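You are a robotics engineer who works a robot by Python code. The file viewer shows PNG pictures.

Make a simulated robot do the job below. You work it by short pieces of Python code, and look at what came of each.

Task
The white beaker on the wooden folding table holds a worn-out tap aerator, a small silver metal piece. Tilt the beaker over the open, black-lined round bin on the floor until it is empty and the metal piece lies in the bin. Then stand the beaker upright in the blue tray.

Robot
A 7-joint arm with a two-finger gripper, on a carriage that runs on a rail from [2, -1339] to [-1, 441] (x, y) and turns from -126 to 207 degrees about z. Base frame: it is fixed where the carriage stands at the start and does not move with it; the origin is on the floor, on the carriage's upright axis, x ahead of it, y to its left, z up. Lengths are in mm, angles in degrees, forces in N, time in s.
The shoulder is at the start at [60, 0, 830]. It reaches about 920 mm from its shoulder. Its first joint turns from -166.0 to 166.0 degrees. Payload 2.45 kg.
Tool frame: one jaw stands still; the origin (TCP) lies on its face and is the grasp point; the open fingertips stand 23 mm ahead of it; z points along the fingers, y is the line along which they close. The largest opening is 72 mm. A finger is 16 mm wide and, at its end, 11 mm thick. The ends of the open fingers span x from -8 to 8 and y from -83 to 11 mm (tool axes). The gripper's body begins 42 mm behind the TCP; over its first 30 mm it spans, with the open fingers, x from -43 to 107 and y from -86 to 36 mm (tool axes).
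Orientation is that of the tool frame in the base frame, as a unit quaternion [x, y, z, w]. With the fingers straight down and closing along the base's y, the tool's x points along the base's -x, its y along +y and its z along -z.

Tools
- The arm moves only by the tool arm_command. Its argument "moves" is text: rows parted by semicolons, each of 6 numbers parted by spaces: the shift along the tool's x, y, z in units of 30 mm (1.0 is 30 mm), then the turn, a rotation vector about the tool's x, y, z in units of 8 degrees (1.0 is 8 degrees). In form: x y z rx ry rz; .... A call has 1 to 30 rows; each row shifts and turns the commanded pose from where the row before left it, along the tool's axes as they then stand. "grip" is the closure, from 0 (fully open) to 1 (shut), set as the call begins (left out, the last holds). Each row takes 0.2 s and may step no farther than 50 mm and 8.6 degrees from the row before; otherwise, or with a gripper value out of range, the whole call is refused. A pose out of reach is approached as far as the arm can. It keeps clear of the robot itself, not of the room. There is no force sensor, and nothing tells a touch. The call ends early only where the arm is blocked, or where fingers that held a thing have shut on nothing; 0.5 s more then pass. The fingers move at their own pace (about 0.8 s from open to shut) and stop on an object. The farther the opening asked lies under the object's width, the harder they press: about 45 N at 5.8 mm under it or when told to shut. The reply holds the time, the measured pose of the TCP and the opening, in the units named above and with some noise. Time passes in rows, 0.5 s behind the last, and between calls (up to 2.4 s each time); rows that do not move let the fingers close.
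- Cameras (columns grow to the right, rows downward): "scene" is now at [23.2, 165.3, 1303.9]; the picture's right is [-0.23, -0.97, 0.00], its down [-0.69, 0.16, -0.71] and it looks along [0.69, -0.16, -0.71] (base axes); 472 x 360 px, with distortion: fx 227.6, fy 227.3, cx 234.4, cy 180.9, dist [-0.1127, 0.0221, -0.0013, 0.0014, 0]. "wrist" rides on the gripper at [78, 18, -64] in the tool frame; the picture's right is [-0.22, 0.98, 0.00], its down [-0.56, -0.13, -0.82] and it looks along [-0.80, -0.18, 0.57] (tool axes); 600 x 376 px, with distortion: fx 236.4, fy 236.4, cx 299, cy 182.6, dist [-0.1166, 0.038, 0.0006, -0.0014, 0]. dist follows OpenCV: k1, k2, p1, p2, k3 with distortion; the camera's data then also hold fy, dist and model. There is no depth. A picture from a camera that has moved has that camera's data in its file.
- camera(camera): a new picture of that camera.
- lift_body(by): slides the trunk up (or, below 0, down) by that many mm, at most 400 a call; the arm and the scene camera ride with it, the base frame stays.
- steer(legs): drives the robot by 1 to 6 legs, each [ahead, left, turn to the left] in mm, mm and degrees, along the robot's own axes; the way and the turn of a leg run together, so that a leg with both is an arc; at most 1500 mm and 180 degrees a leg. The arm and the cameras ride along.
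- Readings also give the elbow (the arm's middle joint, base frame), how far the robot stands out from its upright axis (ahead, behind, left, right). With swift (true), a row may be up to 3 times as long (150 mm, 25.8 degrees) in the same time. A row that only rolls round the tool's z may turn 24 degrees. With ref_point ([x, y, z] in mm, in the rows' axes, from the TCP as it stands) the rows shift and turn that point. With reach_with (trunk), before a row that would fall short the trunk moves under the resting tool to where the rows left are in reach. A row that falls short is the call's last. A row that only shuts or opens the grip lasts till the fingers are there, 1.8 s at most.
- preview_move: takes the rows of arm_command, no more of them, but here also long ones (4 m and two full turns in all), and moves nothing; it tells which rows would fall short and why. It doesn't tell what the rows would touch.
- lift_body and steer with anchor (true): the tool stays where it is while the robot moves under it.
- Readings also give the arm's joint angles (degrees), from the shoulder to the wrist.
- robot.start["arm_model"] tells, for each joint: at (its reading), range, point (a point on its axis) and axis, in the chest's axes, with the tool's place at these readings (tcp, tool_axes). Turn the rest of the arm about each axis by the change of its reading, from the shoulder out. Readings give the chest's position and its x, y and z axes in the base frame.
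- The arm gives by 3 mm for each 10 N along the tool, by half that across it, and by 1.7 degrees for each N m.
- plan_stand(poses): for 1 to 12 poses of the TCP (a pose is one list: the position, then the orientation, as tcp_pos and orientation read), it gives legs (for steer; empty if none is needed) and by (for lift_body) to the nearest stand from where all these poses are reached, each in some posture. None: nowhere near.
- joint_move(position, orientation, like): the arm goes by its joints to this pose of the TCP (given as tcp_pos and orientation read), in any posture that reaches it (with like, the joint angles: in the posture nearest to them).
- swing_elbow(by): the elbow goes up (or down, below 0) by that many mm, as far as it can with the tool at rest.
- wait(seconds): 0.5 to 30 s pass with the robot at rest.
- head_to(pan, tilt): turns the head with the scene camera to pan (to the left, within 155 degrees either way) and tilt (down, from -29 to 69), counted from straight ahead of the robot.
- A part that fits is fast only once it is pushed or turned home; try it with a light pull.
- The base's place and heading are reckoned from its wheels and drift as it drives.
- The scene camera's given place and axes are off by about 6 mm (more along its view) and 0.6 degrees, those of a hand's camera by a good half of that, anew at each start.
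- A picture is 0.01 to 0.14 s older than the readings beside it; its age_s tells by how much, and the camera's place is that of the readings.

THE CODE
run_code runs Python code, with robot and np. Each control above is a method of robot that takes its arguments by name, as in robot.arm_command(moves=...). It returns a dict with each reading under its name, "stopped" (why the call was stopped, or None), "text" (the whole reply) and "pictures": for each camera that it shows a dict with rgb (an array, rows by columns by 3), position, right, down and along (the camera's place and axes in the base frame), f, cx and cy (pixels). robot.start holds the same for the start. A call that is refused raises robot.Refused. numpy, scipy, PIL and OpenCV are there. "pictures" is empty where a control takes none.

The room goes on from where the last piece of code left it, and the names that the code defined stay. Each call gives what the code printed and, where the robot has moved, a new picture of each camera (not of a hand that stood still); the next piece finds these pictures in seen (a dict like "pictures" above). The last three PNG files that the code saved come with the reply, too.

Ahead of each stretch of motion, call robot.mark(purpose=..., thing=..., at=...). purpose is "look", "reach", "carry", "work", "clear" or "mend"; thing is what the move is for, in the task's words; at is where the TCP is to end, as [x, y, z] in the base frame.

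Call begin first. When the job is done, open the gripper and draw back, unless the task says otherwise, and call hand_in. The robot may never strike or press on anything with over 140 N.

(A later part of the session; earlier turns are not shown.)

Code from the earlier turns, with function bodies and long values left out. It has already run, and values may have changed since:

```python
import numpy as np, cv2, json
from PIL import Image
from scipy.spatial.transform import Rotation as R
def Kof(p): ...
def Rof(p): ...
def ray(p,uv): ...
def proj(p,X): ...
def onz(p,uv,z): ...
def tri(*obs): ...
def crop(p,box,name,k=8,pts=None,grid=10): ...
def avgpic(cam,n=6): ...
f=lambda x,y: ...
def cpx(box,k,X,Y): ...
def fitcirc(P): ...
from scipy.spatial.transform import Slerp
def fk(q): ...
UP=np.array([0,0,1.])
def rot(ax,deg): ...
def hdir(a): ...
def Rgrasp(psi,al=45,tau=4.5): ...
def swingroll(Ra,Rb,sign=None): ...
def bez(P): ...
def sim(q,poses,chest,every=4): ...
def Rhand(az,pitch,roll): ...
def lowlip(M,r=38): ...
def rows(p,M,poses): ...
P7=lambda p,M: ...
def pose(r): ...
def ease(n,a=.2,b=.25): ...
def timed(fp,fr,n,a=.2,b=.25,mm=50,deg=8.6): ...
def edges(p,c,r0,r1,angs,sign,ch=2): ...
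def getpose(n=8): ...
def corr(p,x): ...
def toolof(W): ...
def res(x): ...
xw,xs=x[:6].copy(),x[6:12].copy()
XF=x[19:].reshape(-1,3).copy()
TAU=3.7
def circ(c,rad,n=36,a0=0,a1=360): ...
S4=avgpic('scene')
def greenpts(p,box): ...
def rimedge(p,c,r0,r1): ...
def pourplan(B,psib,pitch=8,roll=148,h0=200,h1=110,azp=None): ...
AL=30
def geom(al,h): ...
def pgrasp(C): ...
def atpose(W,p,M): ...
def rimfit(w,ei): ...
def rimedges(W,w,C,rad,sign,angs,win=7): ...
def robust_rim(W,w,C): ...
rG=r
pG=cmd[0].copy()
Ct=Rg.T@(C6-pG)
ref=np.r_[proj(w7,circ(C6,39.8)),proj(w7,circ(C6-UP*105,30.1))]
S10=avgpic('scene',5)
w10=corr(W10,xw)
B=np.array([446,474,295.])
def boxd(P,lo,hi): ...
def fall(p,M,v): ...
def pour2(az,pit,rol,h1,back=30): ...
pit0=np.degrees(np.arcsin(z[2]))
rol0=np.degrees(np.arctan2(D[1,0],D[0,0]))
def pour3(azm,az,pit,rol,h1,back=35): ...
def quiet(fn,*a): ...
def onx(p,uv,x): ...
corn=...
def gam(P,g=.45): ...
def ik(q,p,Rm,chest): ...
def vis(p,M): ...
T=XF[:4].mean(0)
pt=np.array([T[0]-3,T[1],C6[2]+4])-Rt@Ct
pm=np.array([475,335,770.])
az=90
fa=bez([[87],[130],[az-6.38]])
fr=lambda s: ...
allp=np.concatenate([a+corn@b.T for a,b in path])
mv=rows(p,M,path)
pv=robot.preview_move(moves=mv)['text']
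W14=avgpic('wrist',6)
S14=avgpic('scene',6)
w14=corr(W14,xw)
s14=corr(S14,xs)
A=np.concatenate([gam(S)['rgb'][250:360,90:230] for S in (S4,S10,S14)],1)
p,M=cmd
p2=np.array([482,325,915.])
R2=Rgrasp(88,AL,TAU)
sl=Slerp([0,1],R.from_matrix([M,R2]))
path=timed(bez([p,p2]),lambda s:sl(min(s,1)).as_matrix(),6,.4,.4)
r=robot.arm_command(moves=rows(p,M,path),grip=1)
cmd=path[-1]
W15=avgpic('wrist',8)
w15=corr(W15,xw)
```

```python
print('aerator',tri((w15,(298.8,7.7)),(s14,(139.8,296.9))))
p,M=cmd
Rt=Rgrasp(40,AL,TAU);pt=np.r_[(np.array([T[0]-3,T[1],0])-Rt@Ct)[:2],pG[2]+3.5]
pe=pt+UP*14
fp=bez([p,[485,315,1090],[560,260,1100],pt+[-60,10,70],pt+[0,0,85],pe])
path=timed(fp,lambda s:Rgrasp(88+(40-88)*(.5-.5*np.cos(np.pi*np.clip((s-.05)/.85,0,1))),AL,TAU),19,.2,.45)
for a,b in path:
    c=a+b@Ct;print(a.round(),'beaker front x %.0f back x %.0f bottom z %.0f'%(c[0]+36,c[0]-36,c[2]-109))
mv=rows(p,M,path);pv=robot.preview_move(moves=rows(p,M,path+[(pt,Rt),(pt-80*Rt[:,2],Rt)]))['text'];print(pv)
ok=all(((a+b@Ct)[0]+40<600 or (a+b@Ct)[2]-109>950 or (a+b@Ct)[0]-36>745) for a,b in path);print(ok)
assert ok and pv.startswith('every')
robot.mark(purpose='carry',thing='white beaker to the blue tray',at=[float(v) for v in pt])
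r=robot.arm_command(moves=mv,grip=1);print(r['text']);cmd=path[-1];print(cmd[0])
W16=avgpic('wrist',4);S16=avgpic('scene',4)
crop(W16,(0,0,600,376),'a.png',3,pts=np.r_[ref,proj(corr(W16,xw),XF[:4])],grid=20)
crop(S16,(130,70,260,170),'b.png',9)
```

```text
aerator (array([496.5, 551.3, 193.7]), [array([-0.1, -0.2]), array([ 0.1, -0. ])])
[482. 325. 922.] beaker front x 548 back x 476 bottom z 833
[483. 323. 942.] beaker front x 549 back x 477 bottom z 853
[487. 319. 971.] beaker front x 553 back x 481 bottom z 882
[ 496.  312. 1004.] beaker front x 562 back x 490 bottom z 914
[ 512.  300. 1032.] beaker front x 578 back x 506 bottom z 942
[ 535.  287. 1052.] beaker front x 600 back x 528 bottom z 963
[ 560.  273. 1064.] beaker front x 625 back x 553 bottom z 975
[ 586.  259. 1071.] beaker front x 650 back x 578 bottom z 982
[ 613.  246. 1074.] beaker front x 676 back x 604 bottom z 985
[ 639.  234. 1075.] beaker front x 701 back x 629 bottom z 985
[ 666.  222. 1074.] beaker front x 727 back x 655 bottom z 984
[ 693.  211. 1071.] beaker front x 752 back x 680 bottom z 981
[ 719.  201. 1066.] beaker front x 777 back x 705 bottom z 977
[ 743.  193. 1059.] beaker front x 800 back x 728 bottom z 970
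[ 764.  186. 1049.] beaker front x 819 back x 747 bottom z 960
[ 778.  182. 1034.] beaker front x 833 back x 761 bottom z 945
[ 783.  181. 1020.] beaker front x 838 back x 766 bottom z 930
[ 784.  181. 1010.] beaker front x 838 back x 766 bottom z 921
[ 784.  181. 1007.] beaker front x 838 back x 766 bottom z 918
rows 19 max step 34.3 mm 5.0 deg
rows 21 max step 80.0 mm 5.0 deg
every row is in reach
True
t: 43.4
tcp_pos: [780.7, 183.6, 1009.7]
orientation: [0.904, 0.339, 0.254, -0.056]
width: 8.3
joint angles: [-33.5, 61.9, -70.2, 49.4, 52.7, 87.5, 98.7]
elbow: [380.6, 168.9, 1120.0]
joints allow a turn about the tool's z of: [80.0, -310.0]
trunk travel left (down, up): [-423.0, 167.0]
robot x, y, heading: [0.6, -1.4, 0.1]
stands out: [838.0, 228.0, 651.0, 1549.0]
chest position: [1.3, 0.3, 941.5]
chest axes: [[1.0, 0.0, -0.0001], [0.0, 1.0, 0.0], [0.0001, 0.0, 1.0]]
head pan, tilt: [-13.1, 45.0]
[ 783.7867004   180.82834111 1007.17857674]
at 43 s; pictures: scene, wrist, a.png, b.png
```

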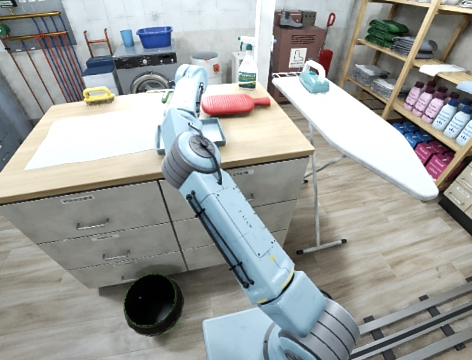

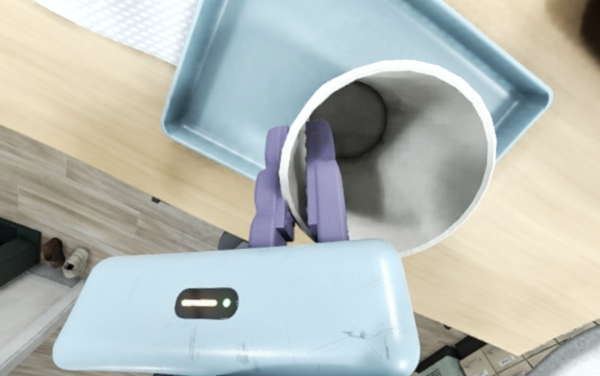

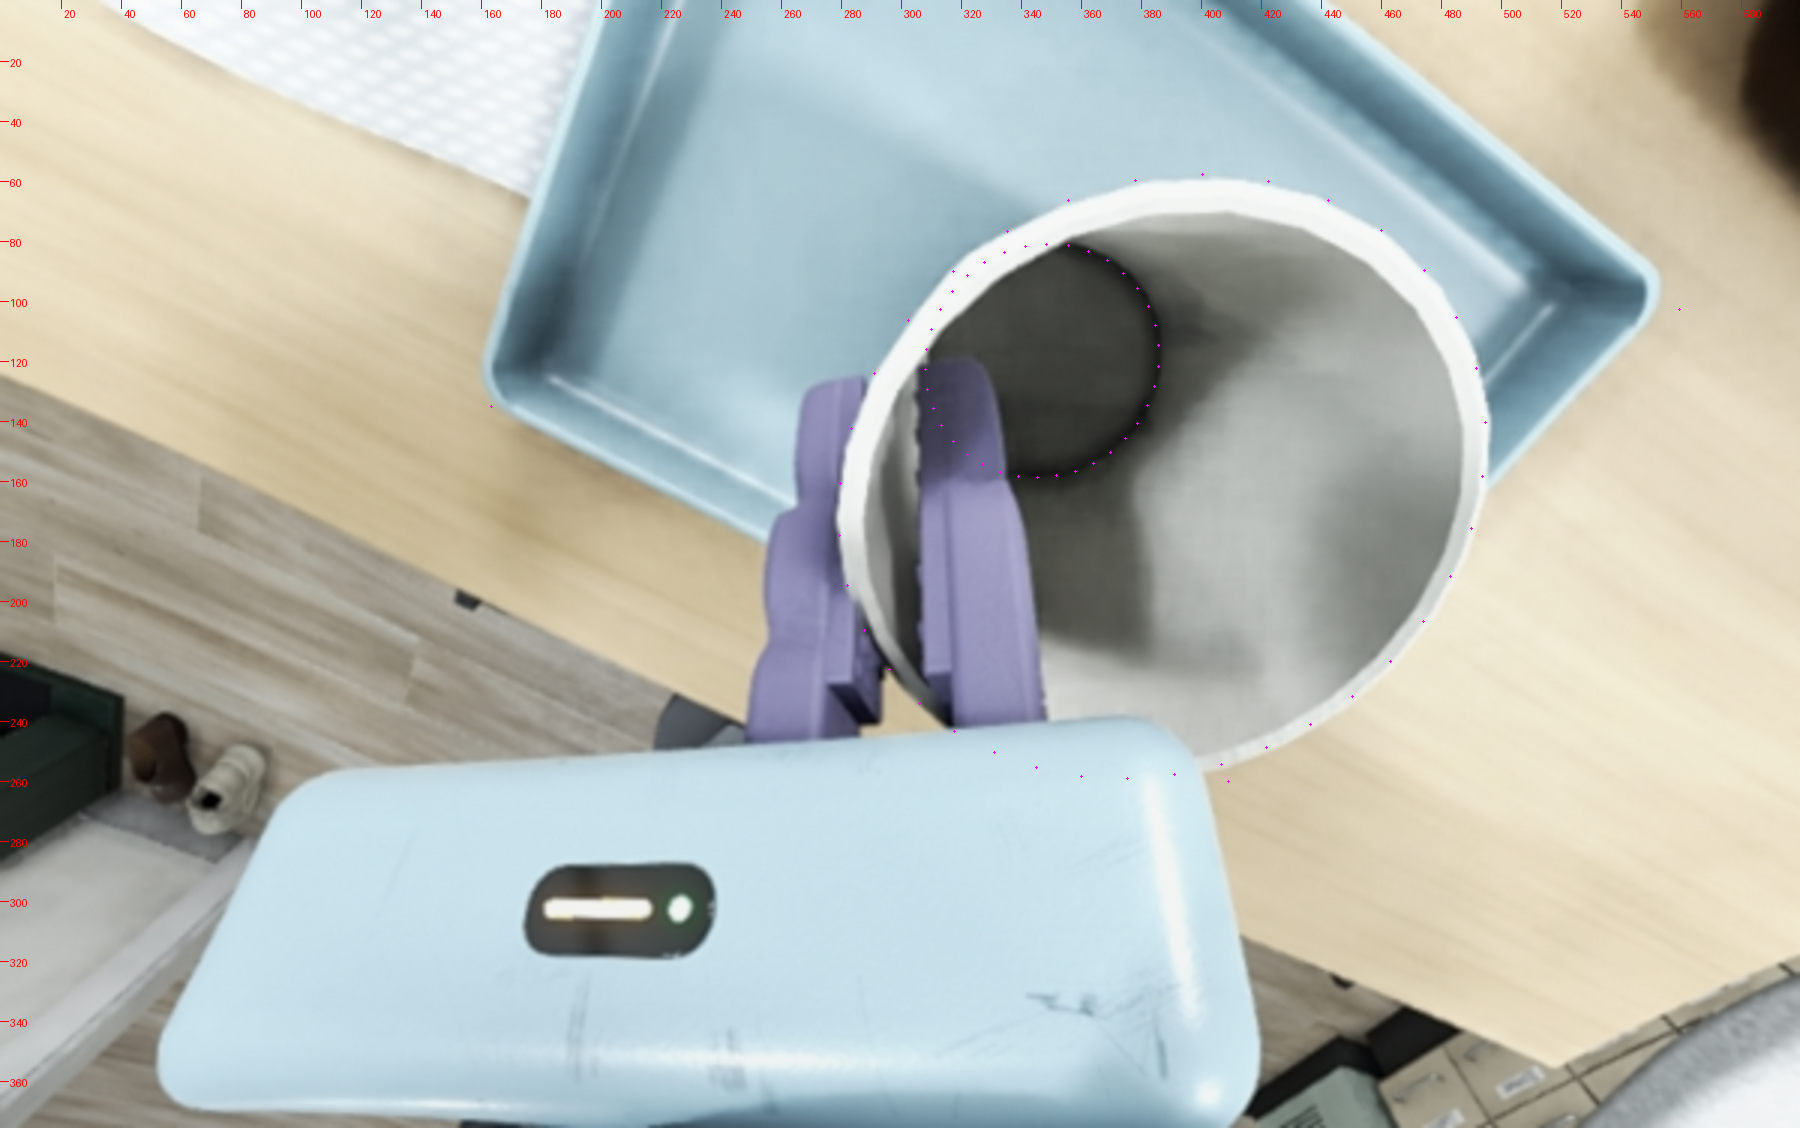

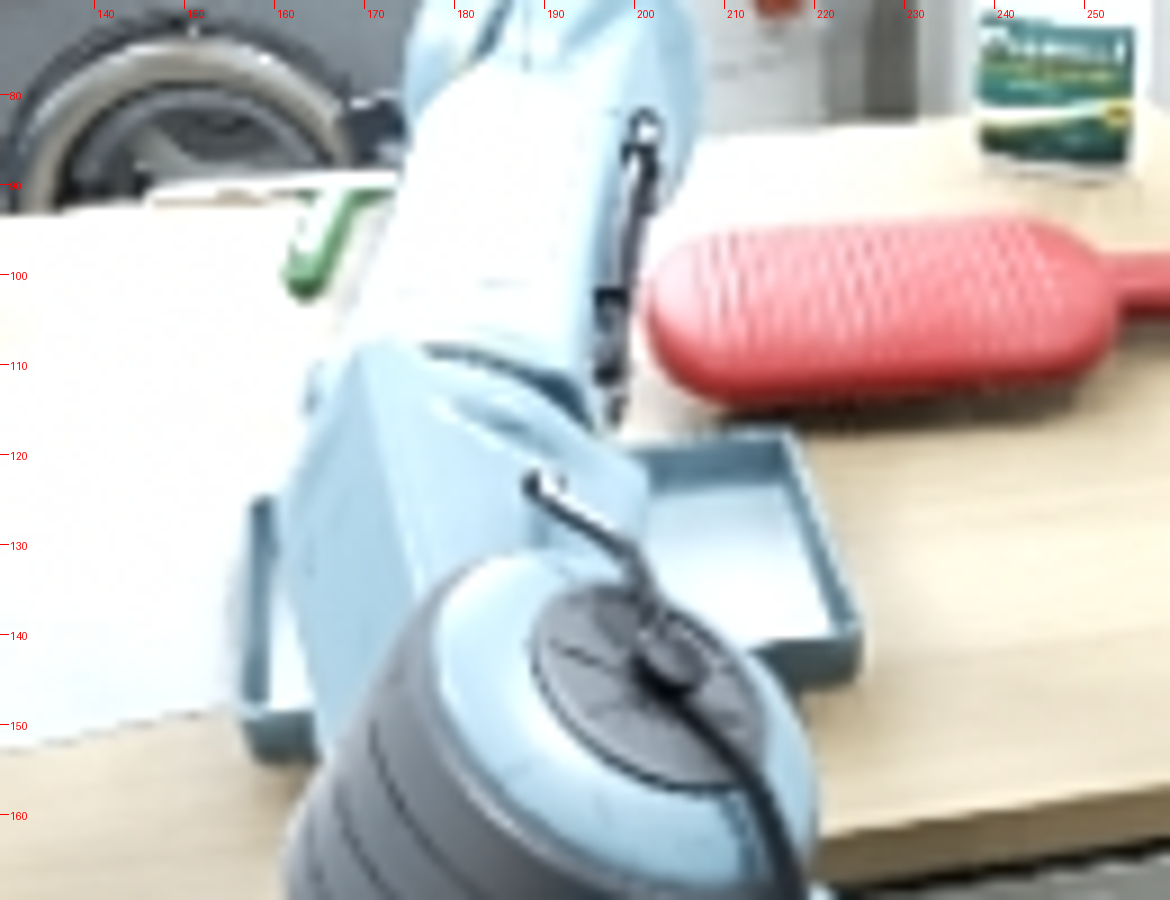

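```python
p,M=cmd;rA=r
path=[(p-UP*d,M) for d in (6,12,16,18)]
r=robot.arm_command(moves=rows(p,M,path),grip=1);print(r['text']);cmd=path[-1];print(cmd[0])
W17=avgpic('wrist',4)
print('fk z',[ (fk(np.array(x['joint angles']))[0]+x['chest position']).round(1) for x in (rG,rA,r)])
crop(W17,(0,0,600,376),'a.png',3,pts=ref,grid=20)
```

```text
rows 4 max step 6.0 mm 0.0 deg
t: 44.5
tcp_pos: [781.0, 182.5, 993.0]
orientation: [0.904, 0.339, 0.254, -0.055]
width: 8.3
joint angles: [-34.2, 62.5, -69.4, 51.8, 53.9, 85.2, 97.7]
elbow: [382.9, 174.0, 1118.8]
joints allow a turn about the tool's z of: [80.0, -310.0]
trunk travel left (down, up): [-423.0, 167.0]
robot x, y, heading: [0.6, -1.4, 0.1]
stands out: [838.0, 228.0, 651.0, 1549.0]
chest position: [1.1, 0.3, 941.6]
chest axes: [[1.0, 0.0, 0.0001], [0.0, 1.0, 0.0], [-0.0001, 0.0, 1.0]]
head pan, tilt: [-13.1, 45.0]
[783.7867004  180.82834111 989.17857674]
fk z [array([ 805.8, -161.4,  989.2]), array([ 782. ,  184. , 1011.1]), array([782.4, 183.2, 994.2])]
at 45 s; pictures: scene, wrist, a.png
```

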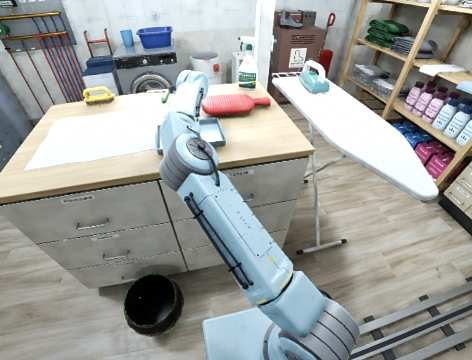

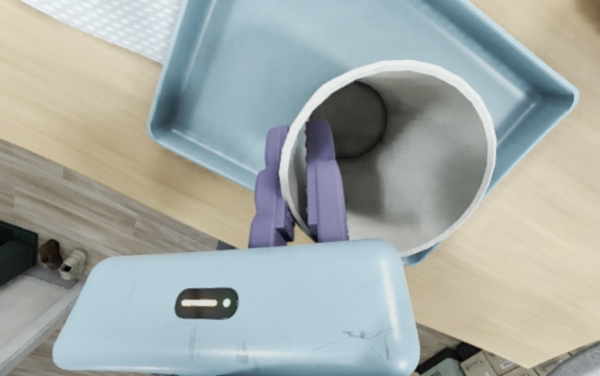

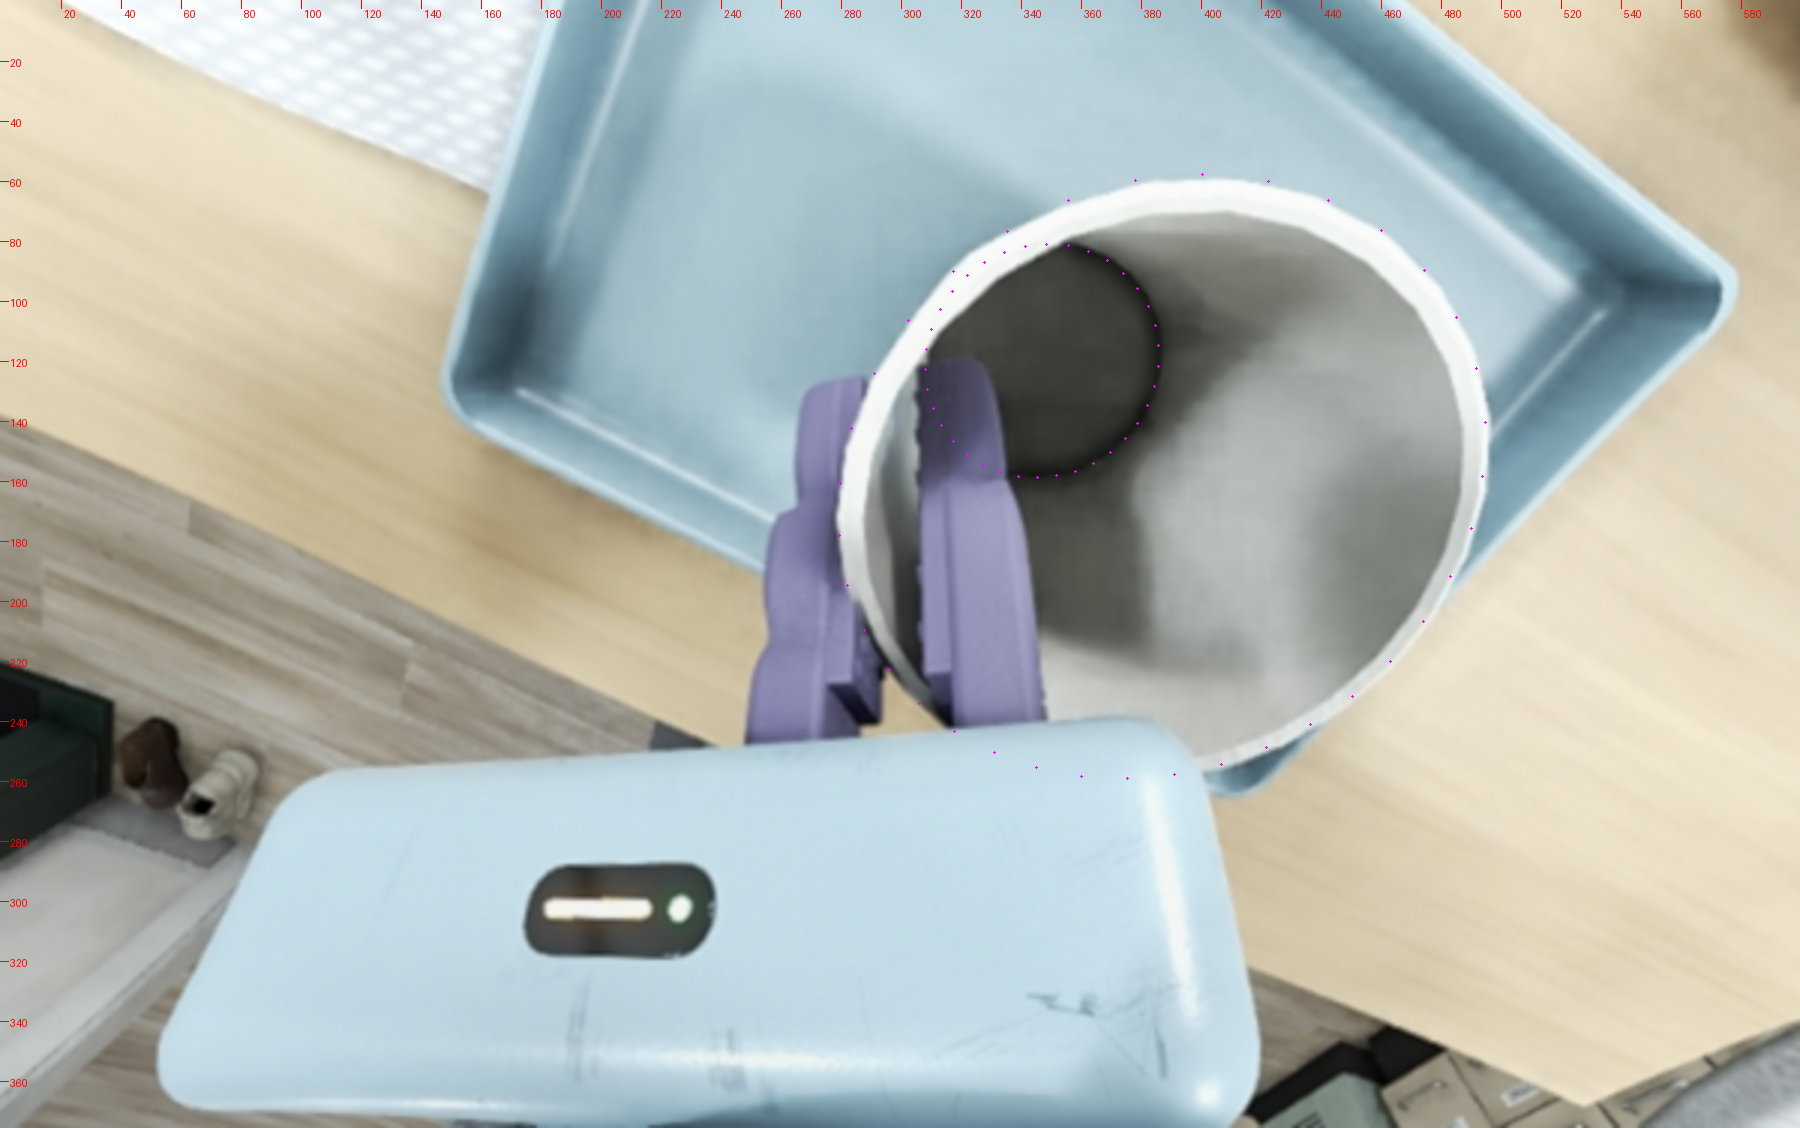

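```python
p,M=cmd;z0=r['tcp_pos'][2]
path=[(p-UP*2,M)]
r=robot.arm_command(moves=rows(p,M,path),grip=1);cmd=path[-1];print(r['tcp_pos'],r['width'],'went down',z0-r['tcp_pos'][2])
p,M=cmd
pe=p+8*M[:,1]-150*M[:,2]+np.array([-25,0,0.])
robot.mark(purpose='clear',thing='white beaker',at=[float(v) for v in pe])
path=[(p,M),(p,M),(p,M),(p+3*M[:,1],M)]+timed(bez([p+3*M[:,1],p+9*M[:,1]-15*M[:,2],p+8*M[:,1]-110*M[:,2]+4*hdir(40),pe]),lambda s:M,8,.5,.35)
Cn=p+M@Ct
for a,b in path[3:]:
    e=np.array([a+b@[xx,0,zz] for xx in (-8,8) for zz in np.arange(-40,23.1,1)]);e=e[e[:,2]<Cn[2]+2]
    print(a.round(),'max r in beaker',np.linalg.norm((e-Cn)[:,:2],axis=1).max().round(1) if len(e) else None)
mv=rows(p,M,path);pv=robot.preview_move(moves=mv)['text'];print(pv);assert pv.startswith('every')
r=robot.arm_command(moves=mv,grip=0);print(r['text']);cmd=path[-1]
W18=avgpic('wrist',4);S18=avgpic('scene',6)
crop(W18,(0,0,600,376),'a.png',3,grid=20)
crop(gam(S18,.8),(0,0,472,360),'b.png',3,grid=20)
```

```text
rows 1 max step 2.0 mm 0.0 deg
[780.6, 182.6, 993.0] 8.3 went down 0.0
[786. 179. 987.] max r in beaker 35.0
[784. 176. 992.] max r in beaker 33.7
[ 779.  170. 1006.] max r in beaker 32.5
[ 769.  163. 1027.] max r in beaker 32.5
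[ 755.  155. 1052.] max r in beaker None
[ 740.  148. 1075.] max r in beaker None
[ 722.  140. 1097.] max r in beaker None
[ 707.  135. 1112.] max r in beaker None
[ 701.  133. 1117.] max r in beaker None
rows 12 max step 29.3 mm 0.0 deg
every row is in reach
t: 48.3
tcp_pos: [695.6, 136.3, 1120.4]
orientation: [0.902, 0.341, 0.257, -0.054]
width: 71.8
joint angles: [-41.4, 46.2, -74.1, 65.0, 40.7, 93.3, 89.5]
elbow: [306.0, 171.0, 1214.8]
joints allow a turn about the tool's z of: [120.0, -310.0]
trunk travel left (down, up): [-423.0, 167.0]
robot x, y, heading: [0.6, -1.4, 0.1]
stands out: [752.0, 228.0, 651.0, 1549.0]
chest position: [-0.2, -0.2, 940.0]
chest axes: [[1.0, 0.0, 0.0001], [0.0, 1.0, -0.0001], [-0.0001, 0.0001, 1.0]]
head pan, tilt: [-13.1, 45.0]
at 48 s; pictures: scene, wrist, a.png, b.png
```

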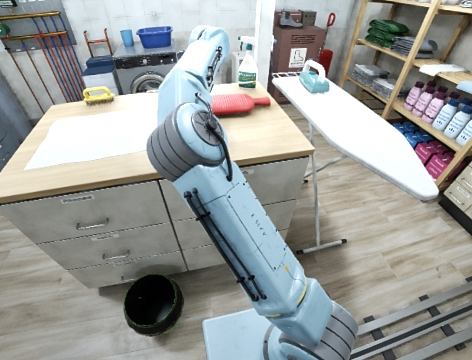

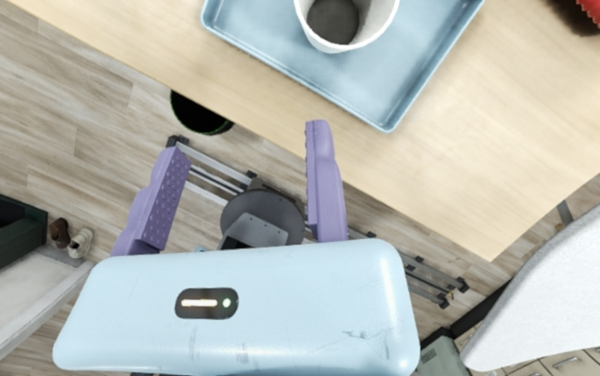

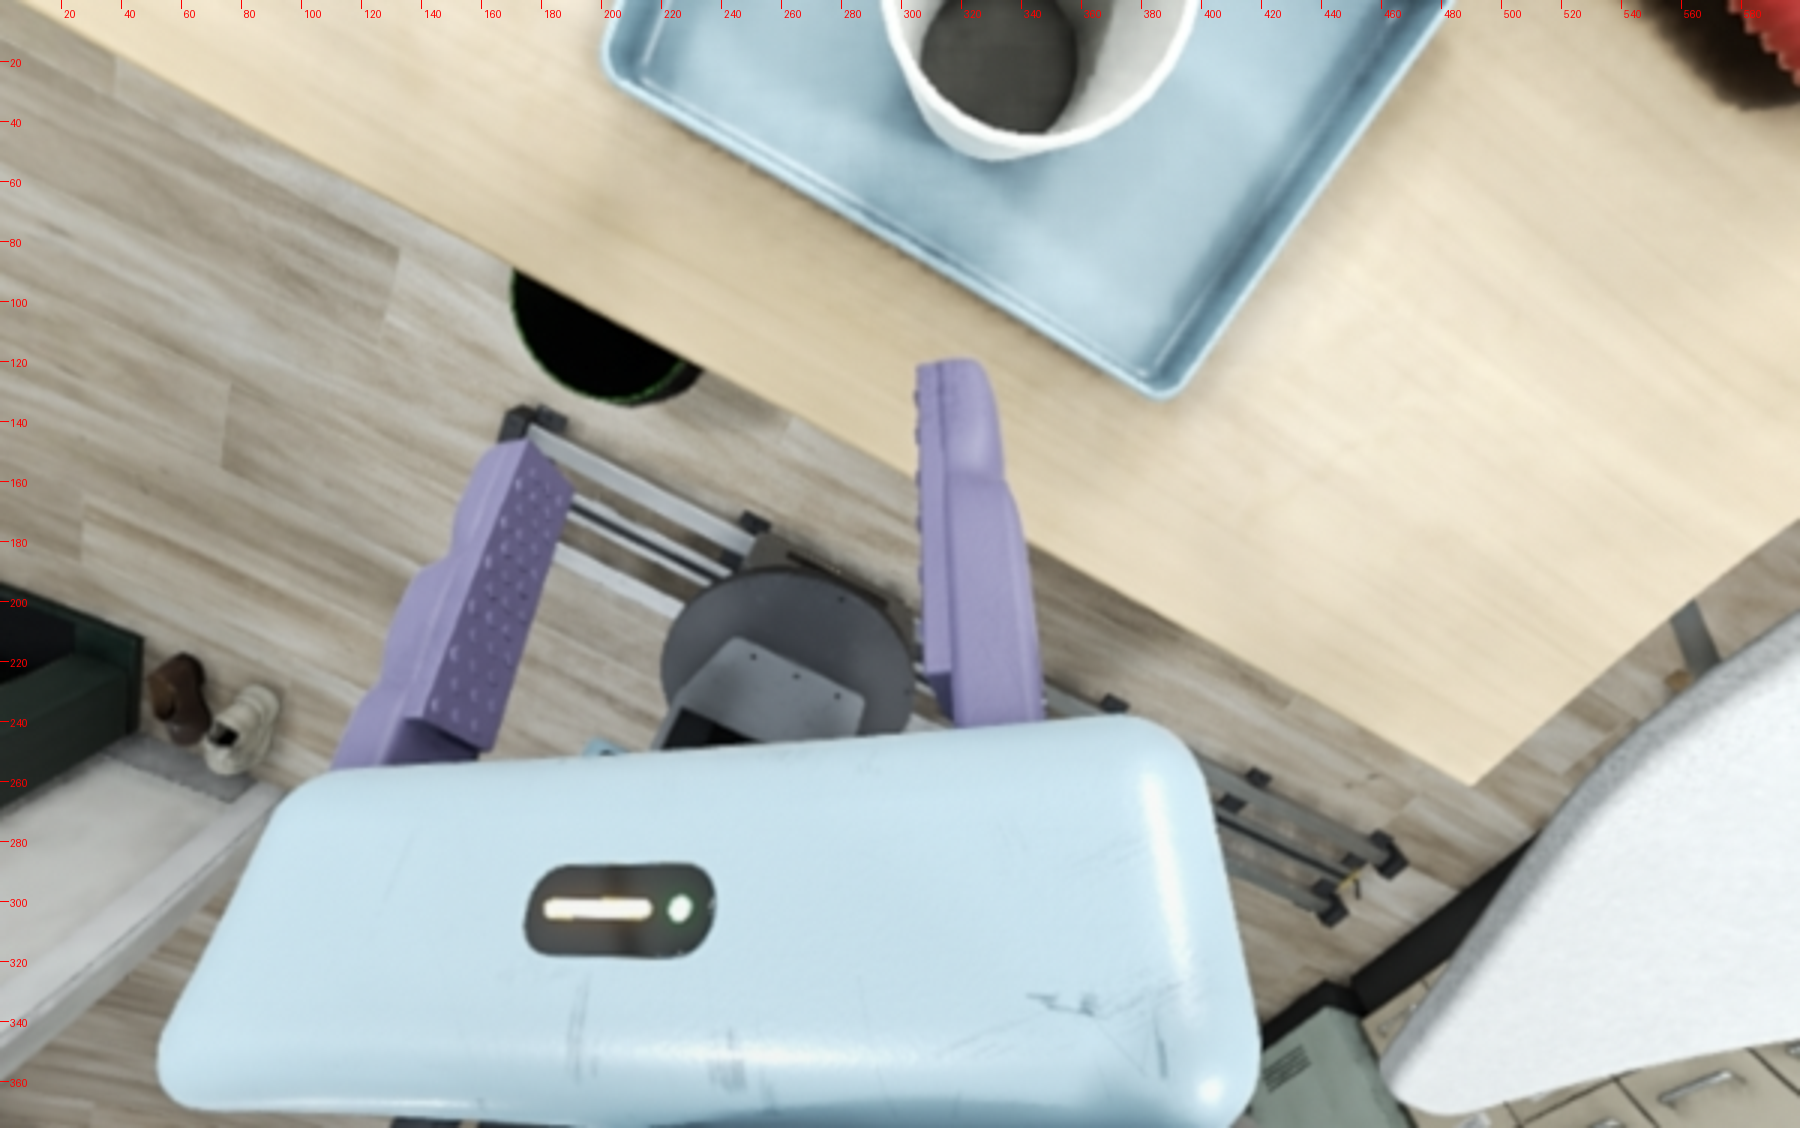

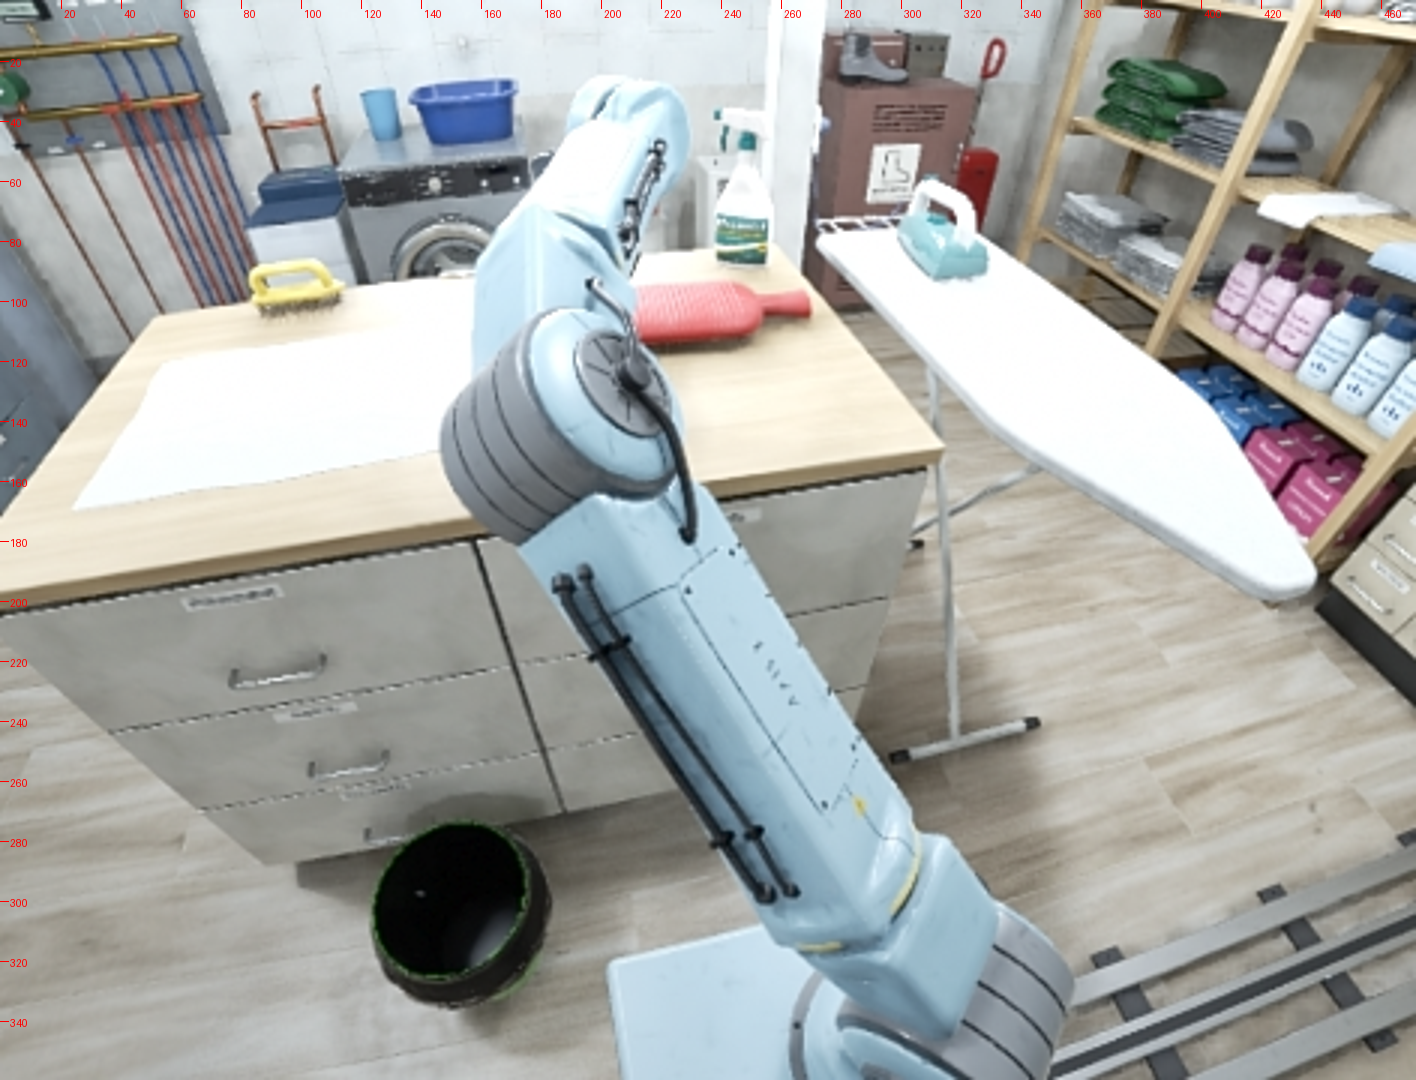

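```python
w18=corr(W18,xw)
print('rim',fitcirc(np.array([onz(w18,f(*q),1014) for q in [(887,5),(897,50),(925,100),(975,134),(1030,143),(1090,130),(1145,90),(1180,40),(1191,3)]])))
print('bottom',fitcirc(np.array([onz(w18,f(*q),909) for q in [(945,3),(922,45),(1060,3),(1077,50),(1070,100),(1047,130)]])),'tray centre',T.round())
print('glint',S18['rgb'][295:300,137:143].mean(2).round())
```

```text
rim (array([794.6, 161.2,  38.4]), np.float64(0.9))
bottom (array([795.3, 160.6,  30.1]), np.float64(0.4)) tray centre [805. 158. 931.]
glint [[ 2.  2.  2.  1.  2.  2.]
 [ 2.  2.  4.  6.  1.  2.]
 [ 2. 15. 43. 47. 16.  2.]
 [ 2.  5. 22. 31. 14.  2.]
 [ 1.  1.  1.  3.  1.  1.]]
at 48 s; pictures: none, as the robot has not moved
```

Request:
hand_in()

```text
Handed in.
```

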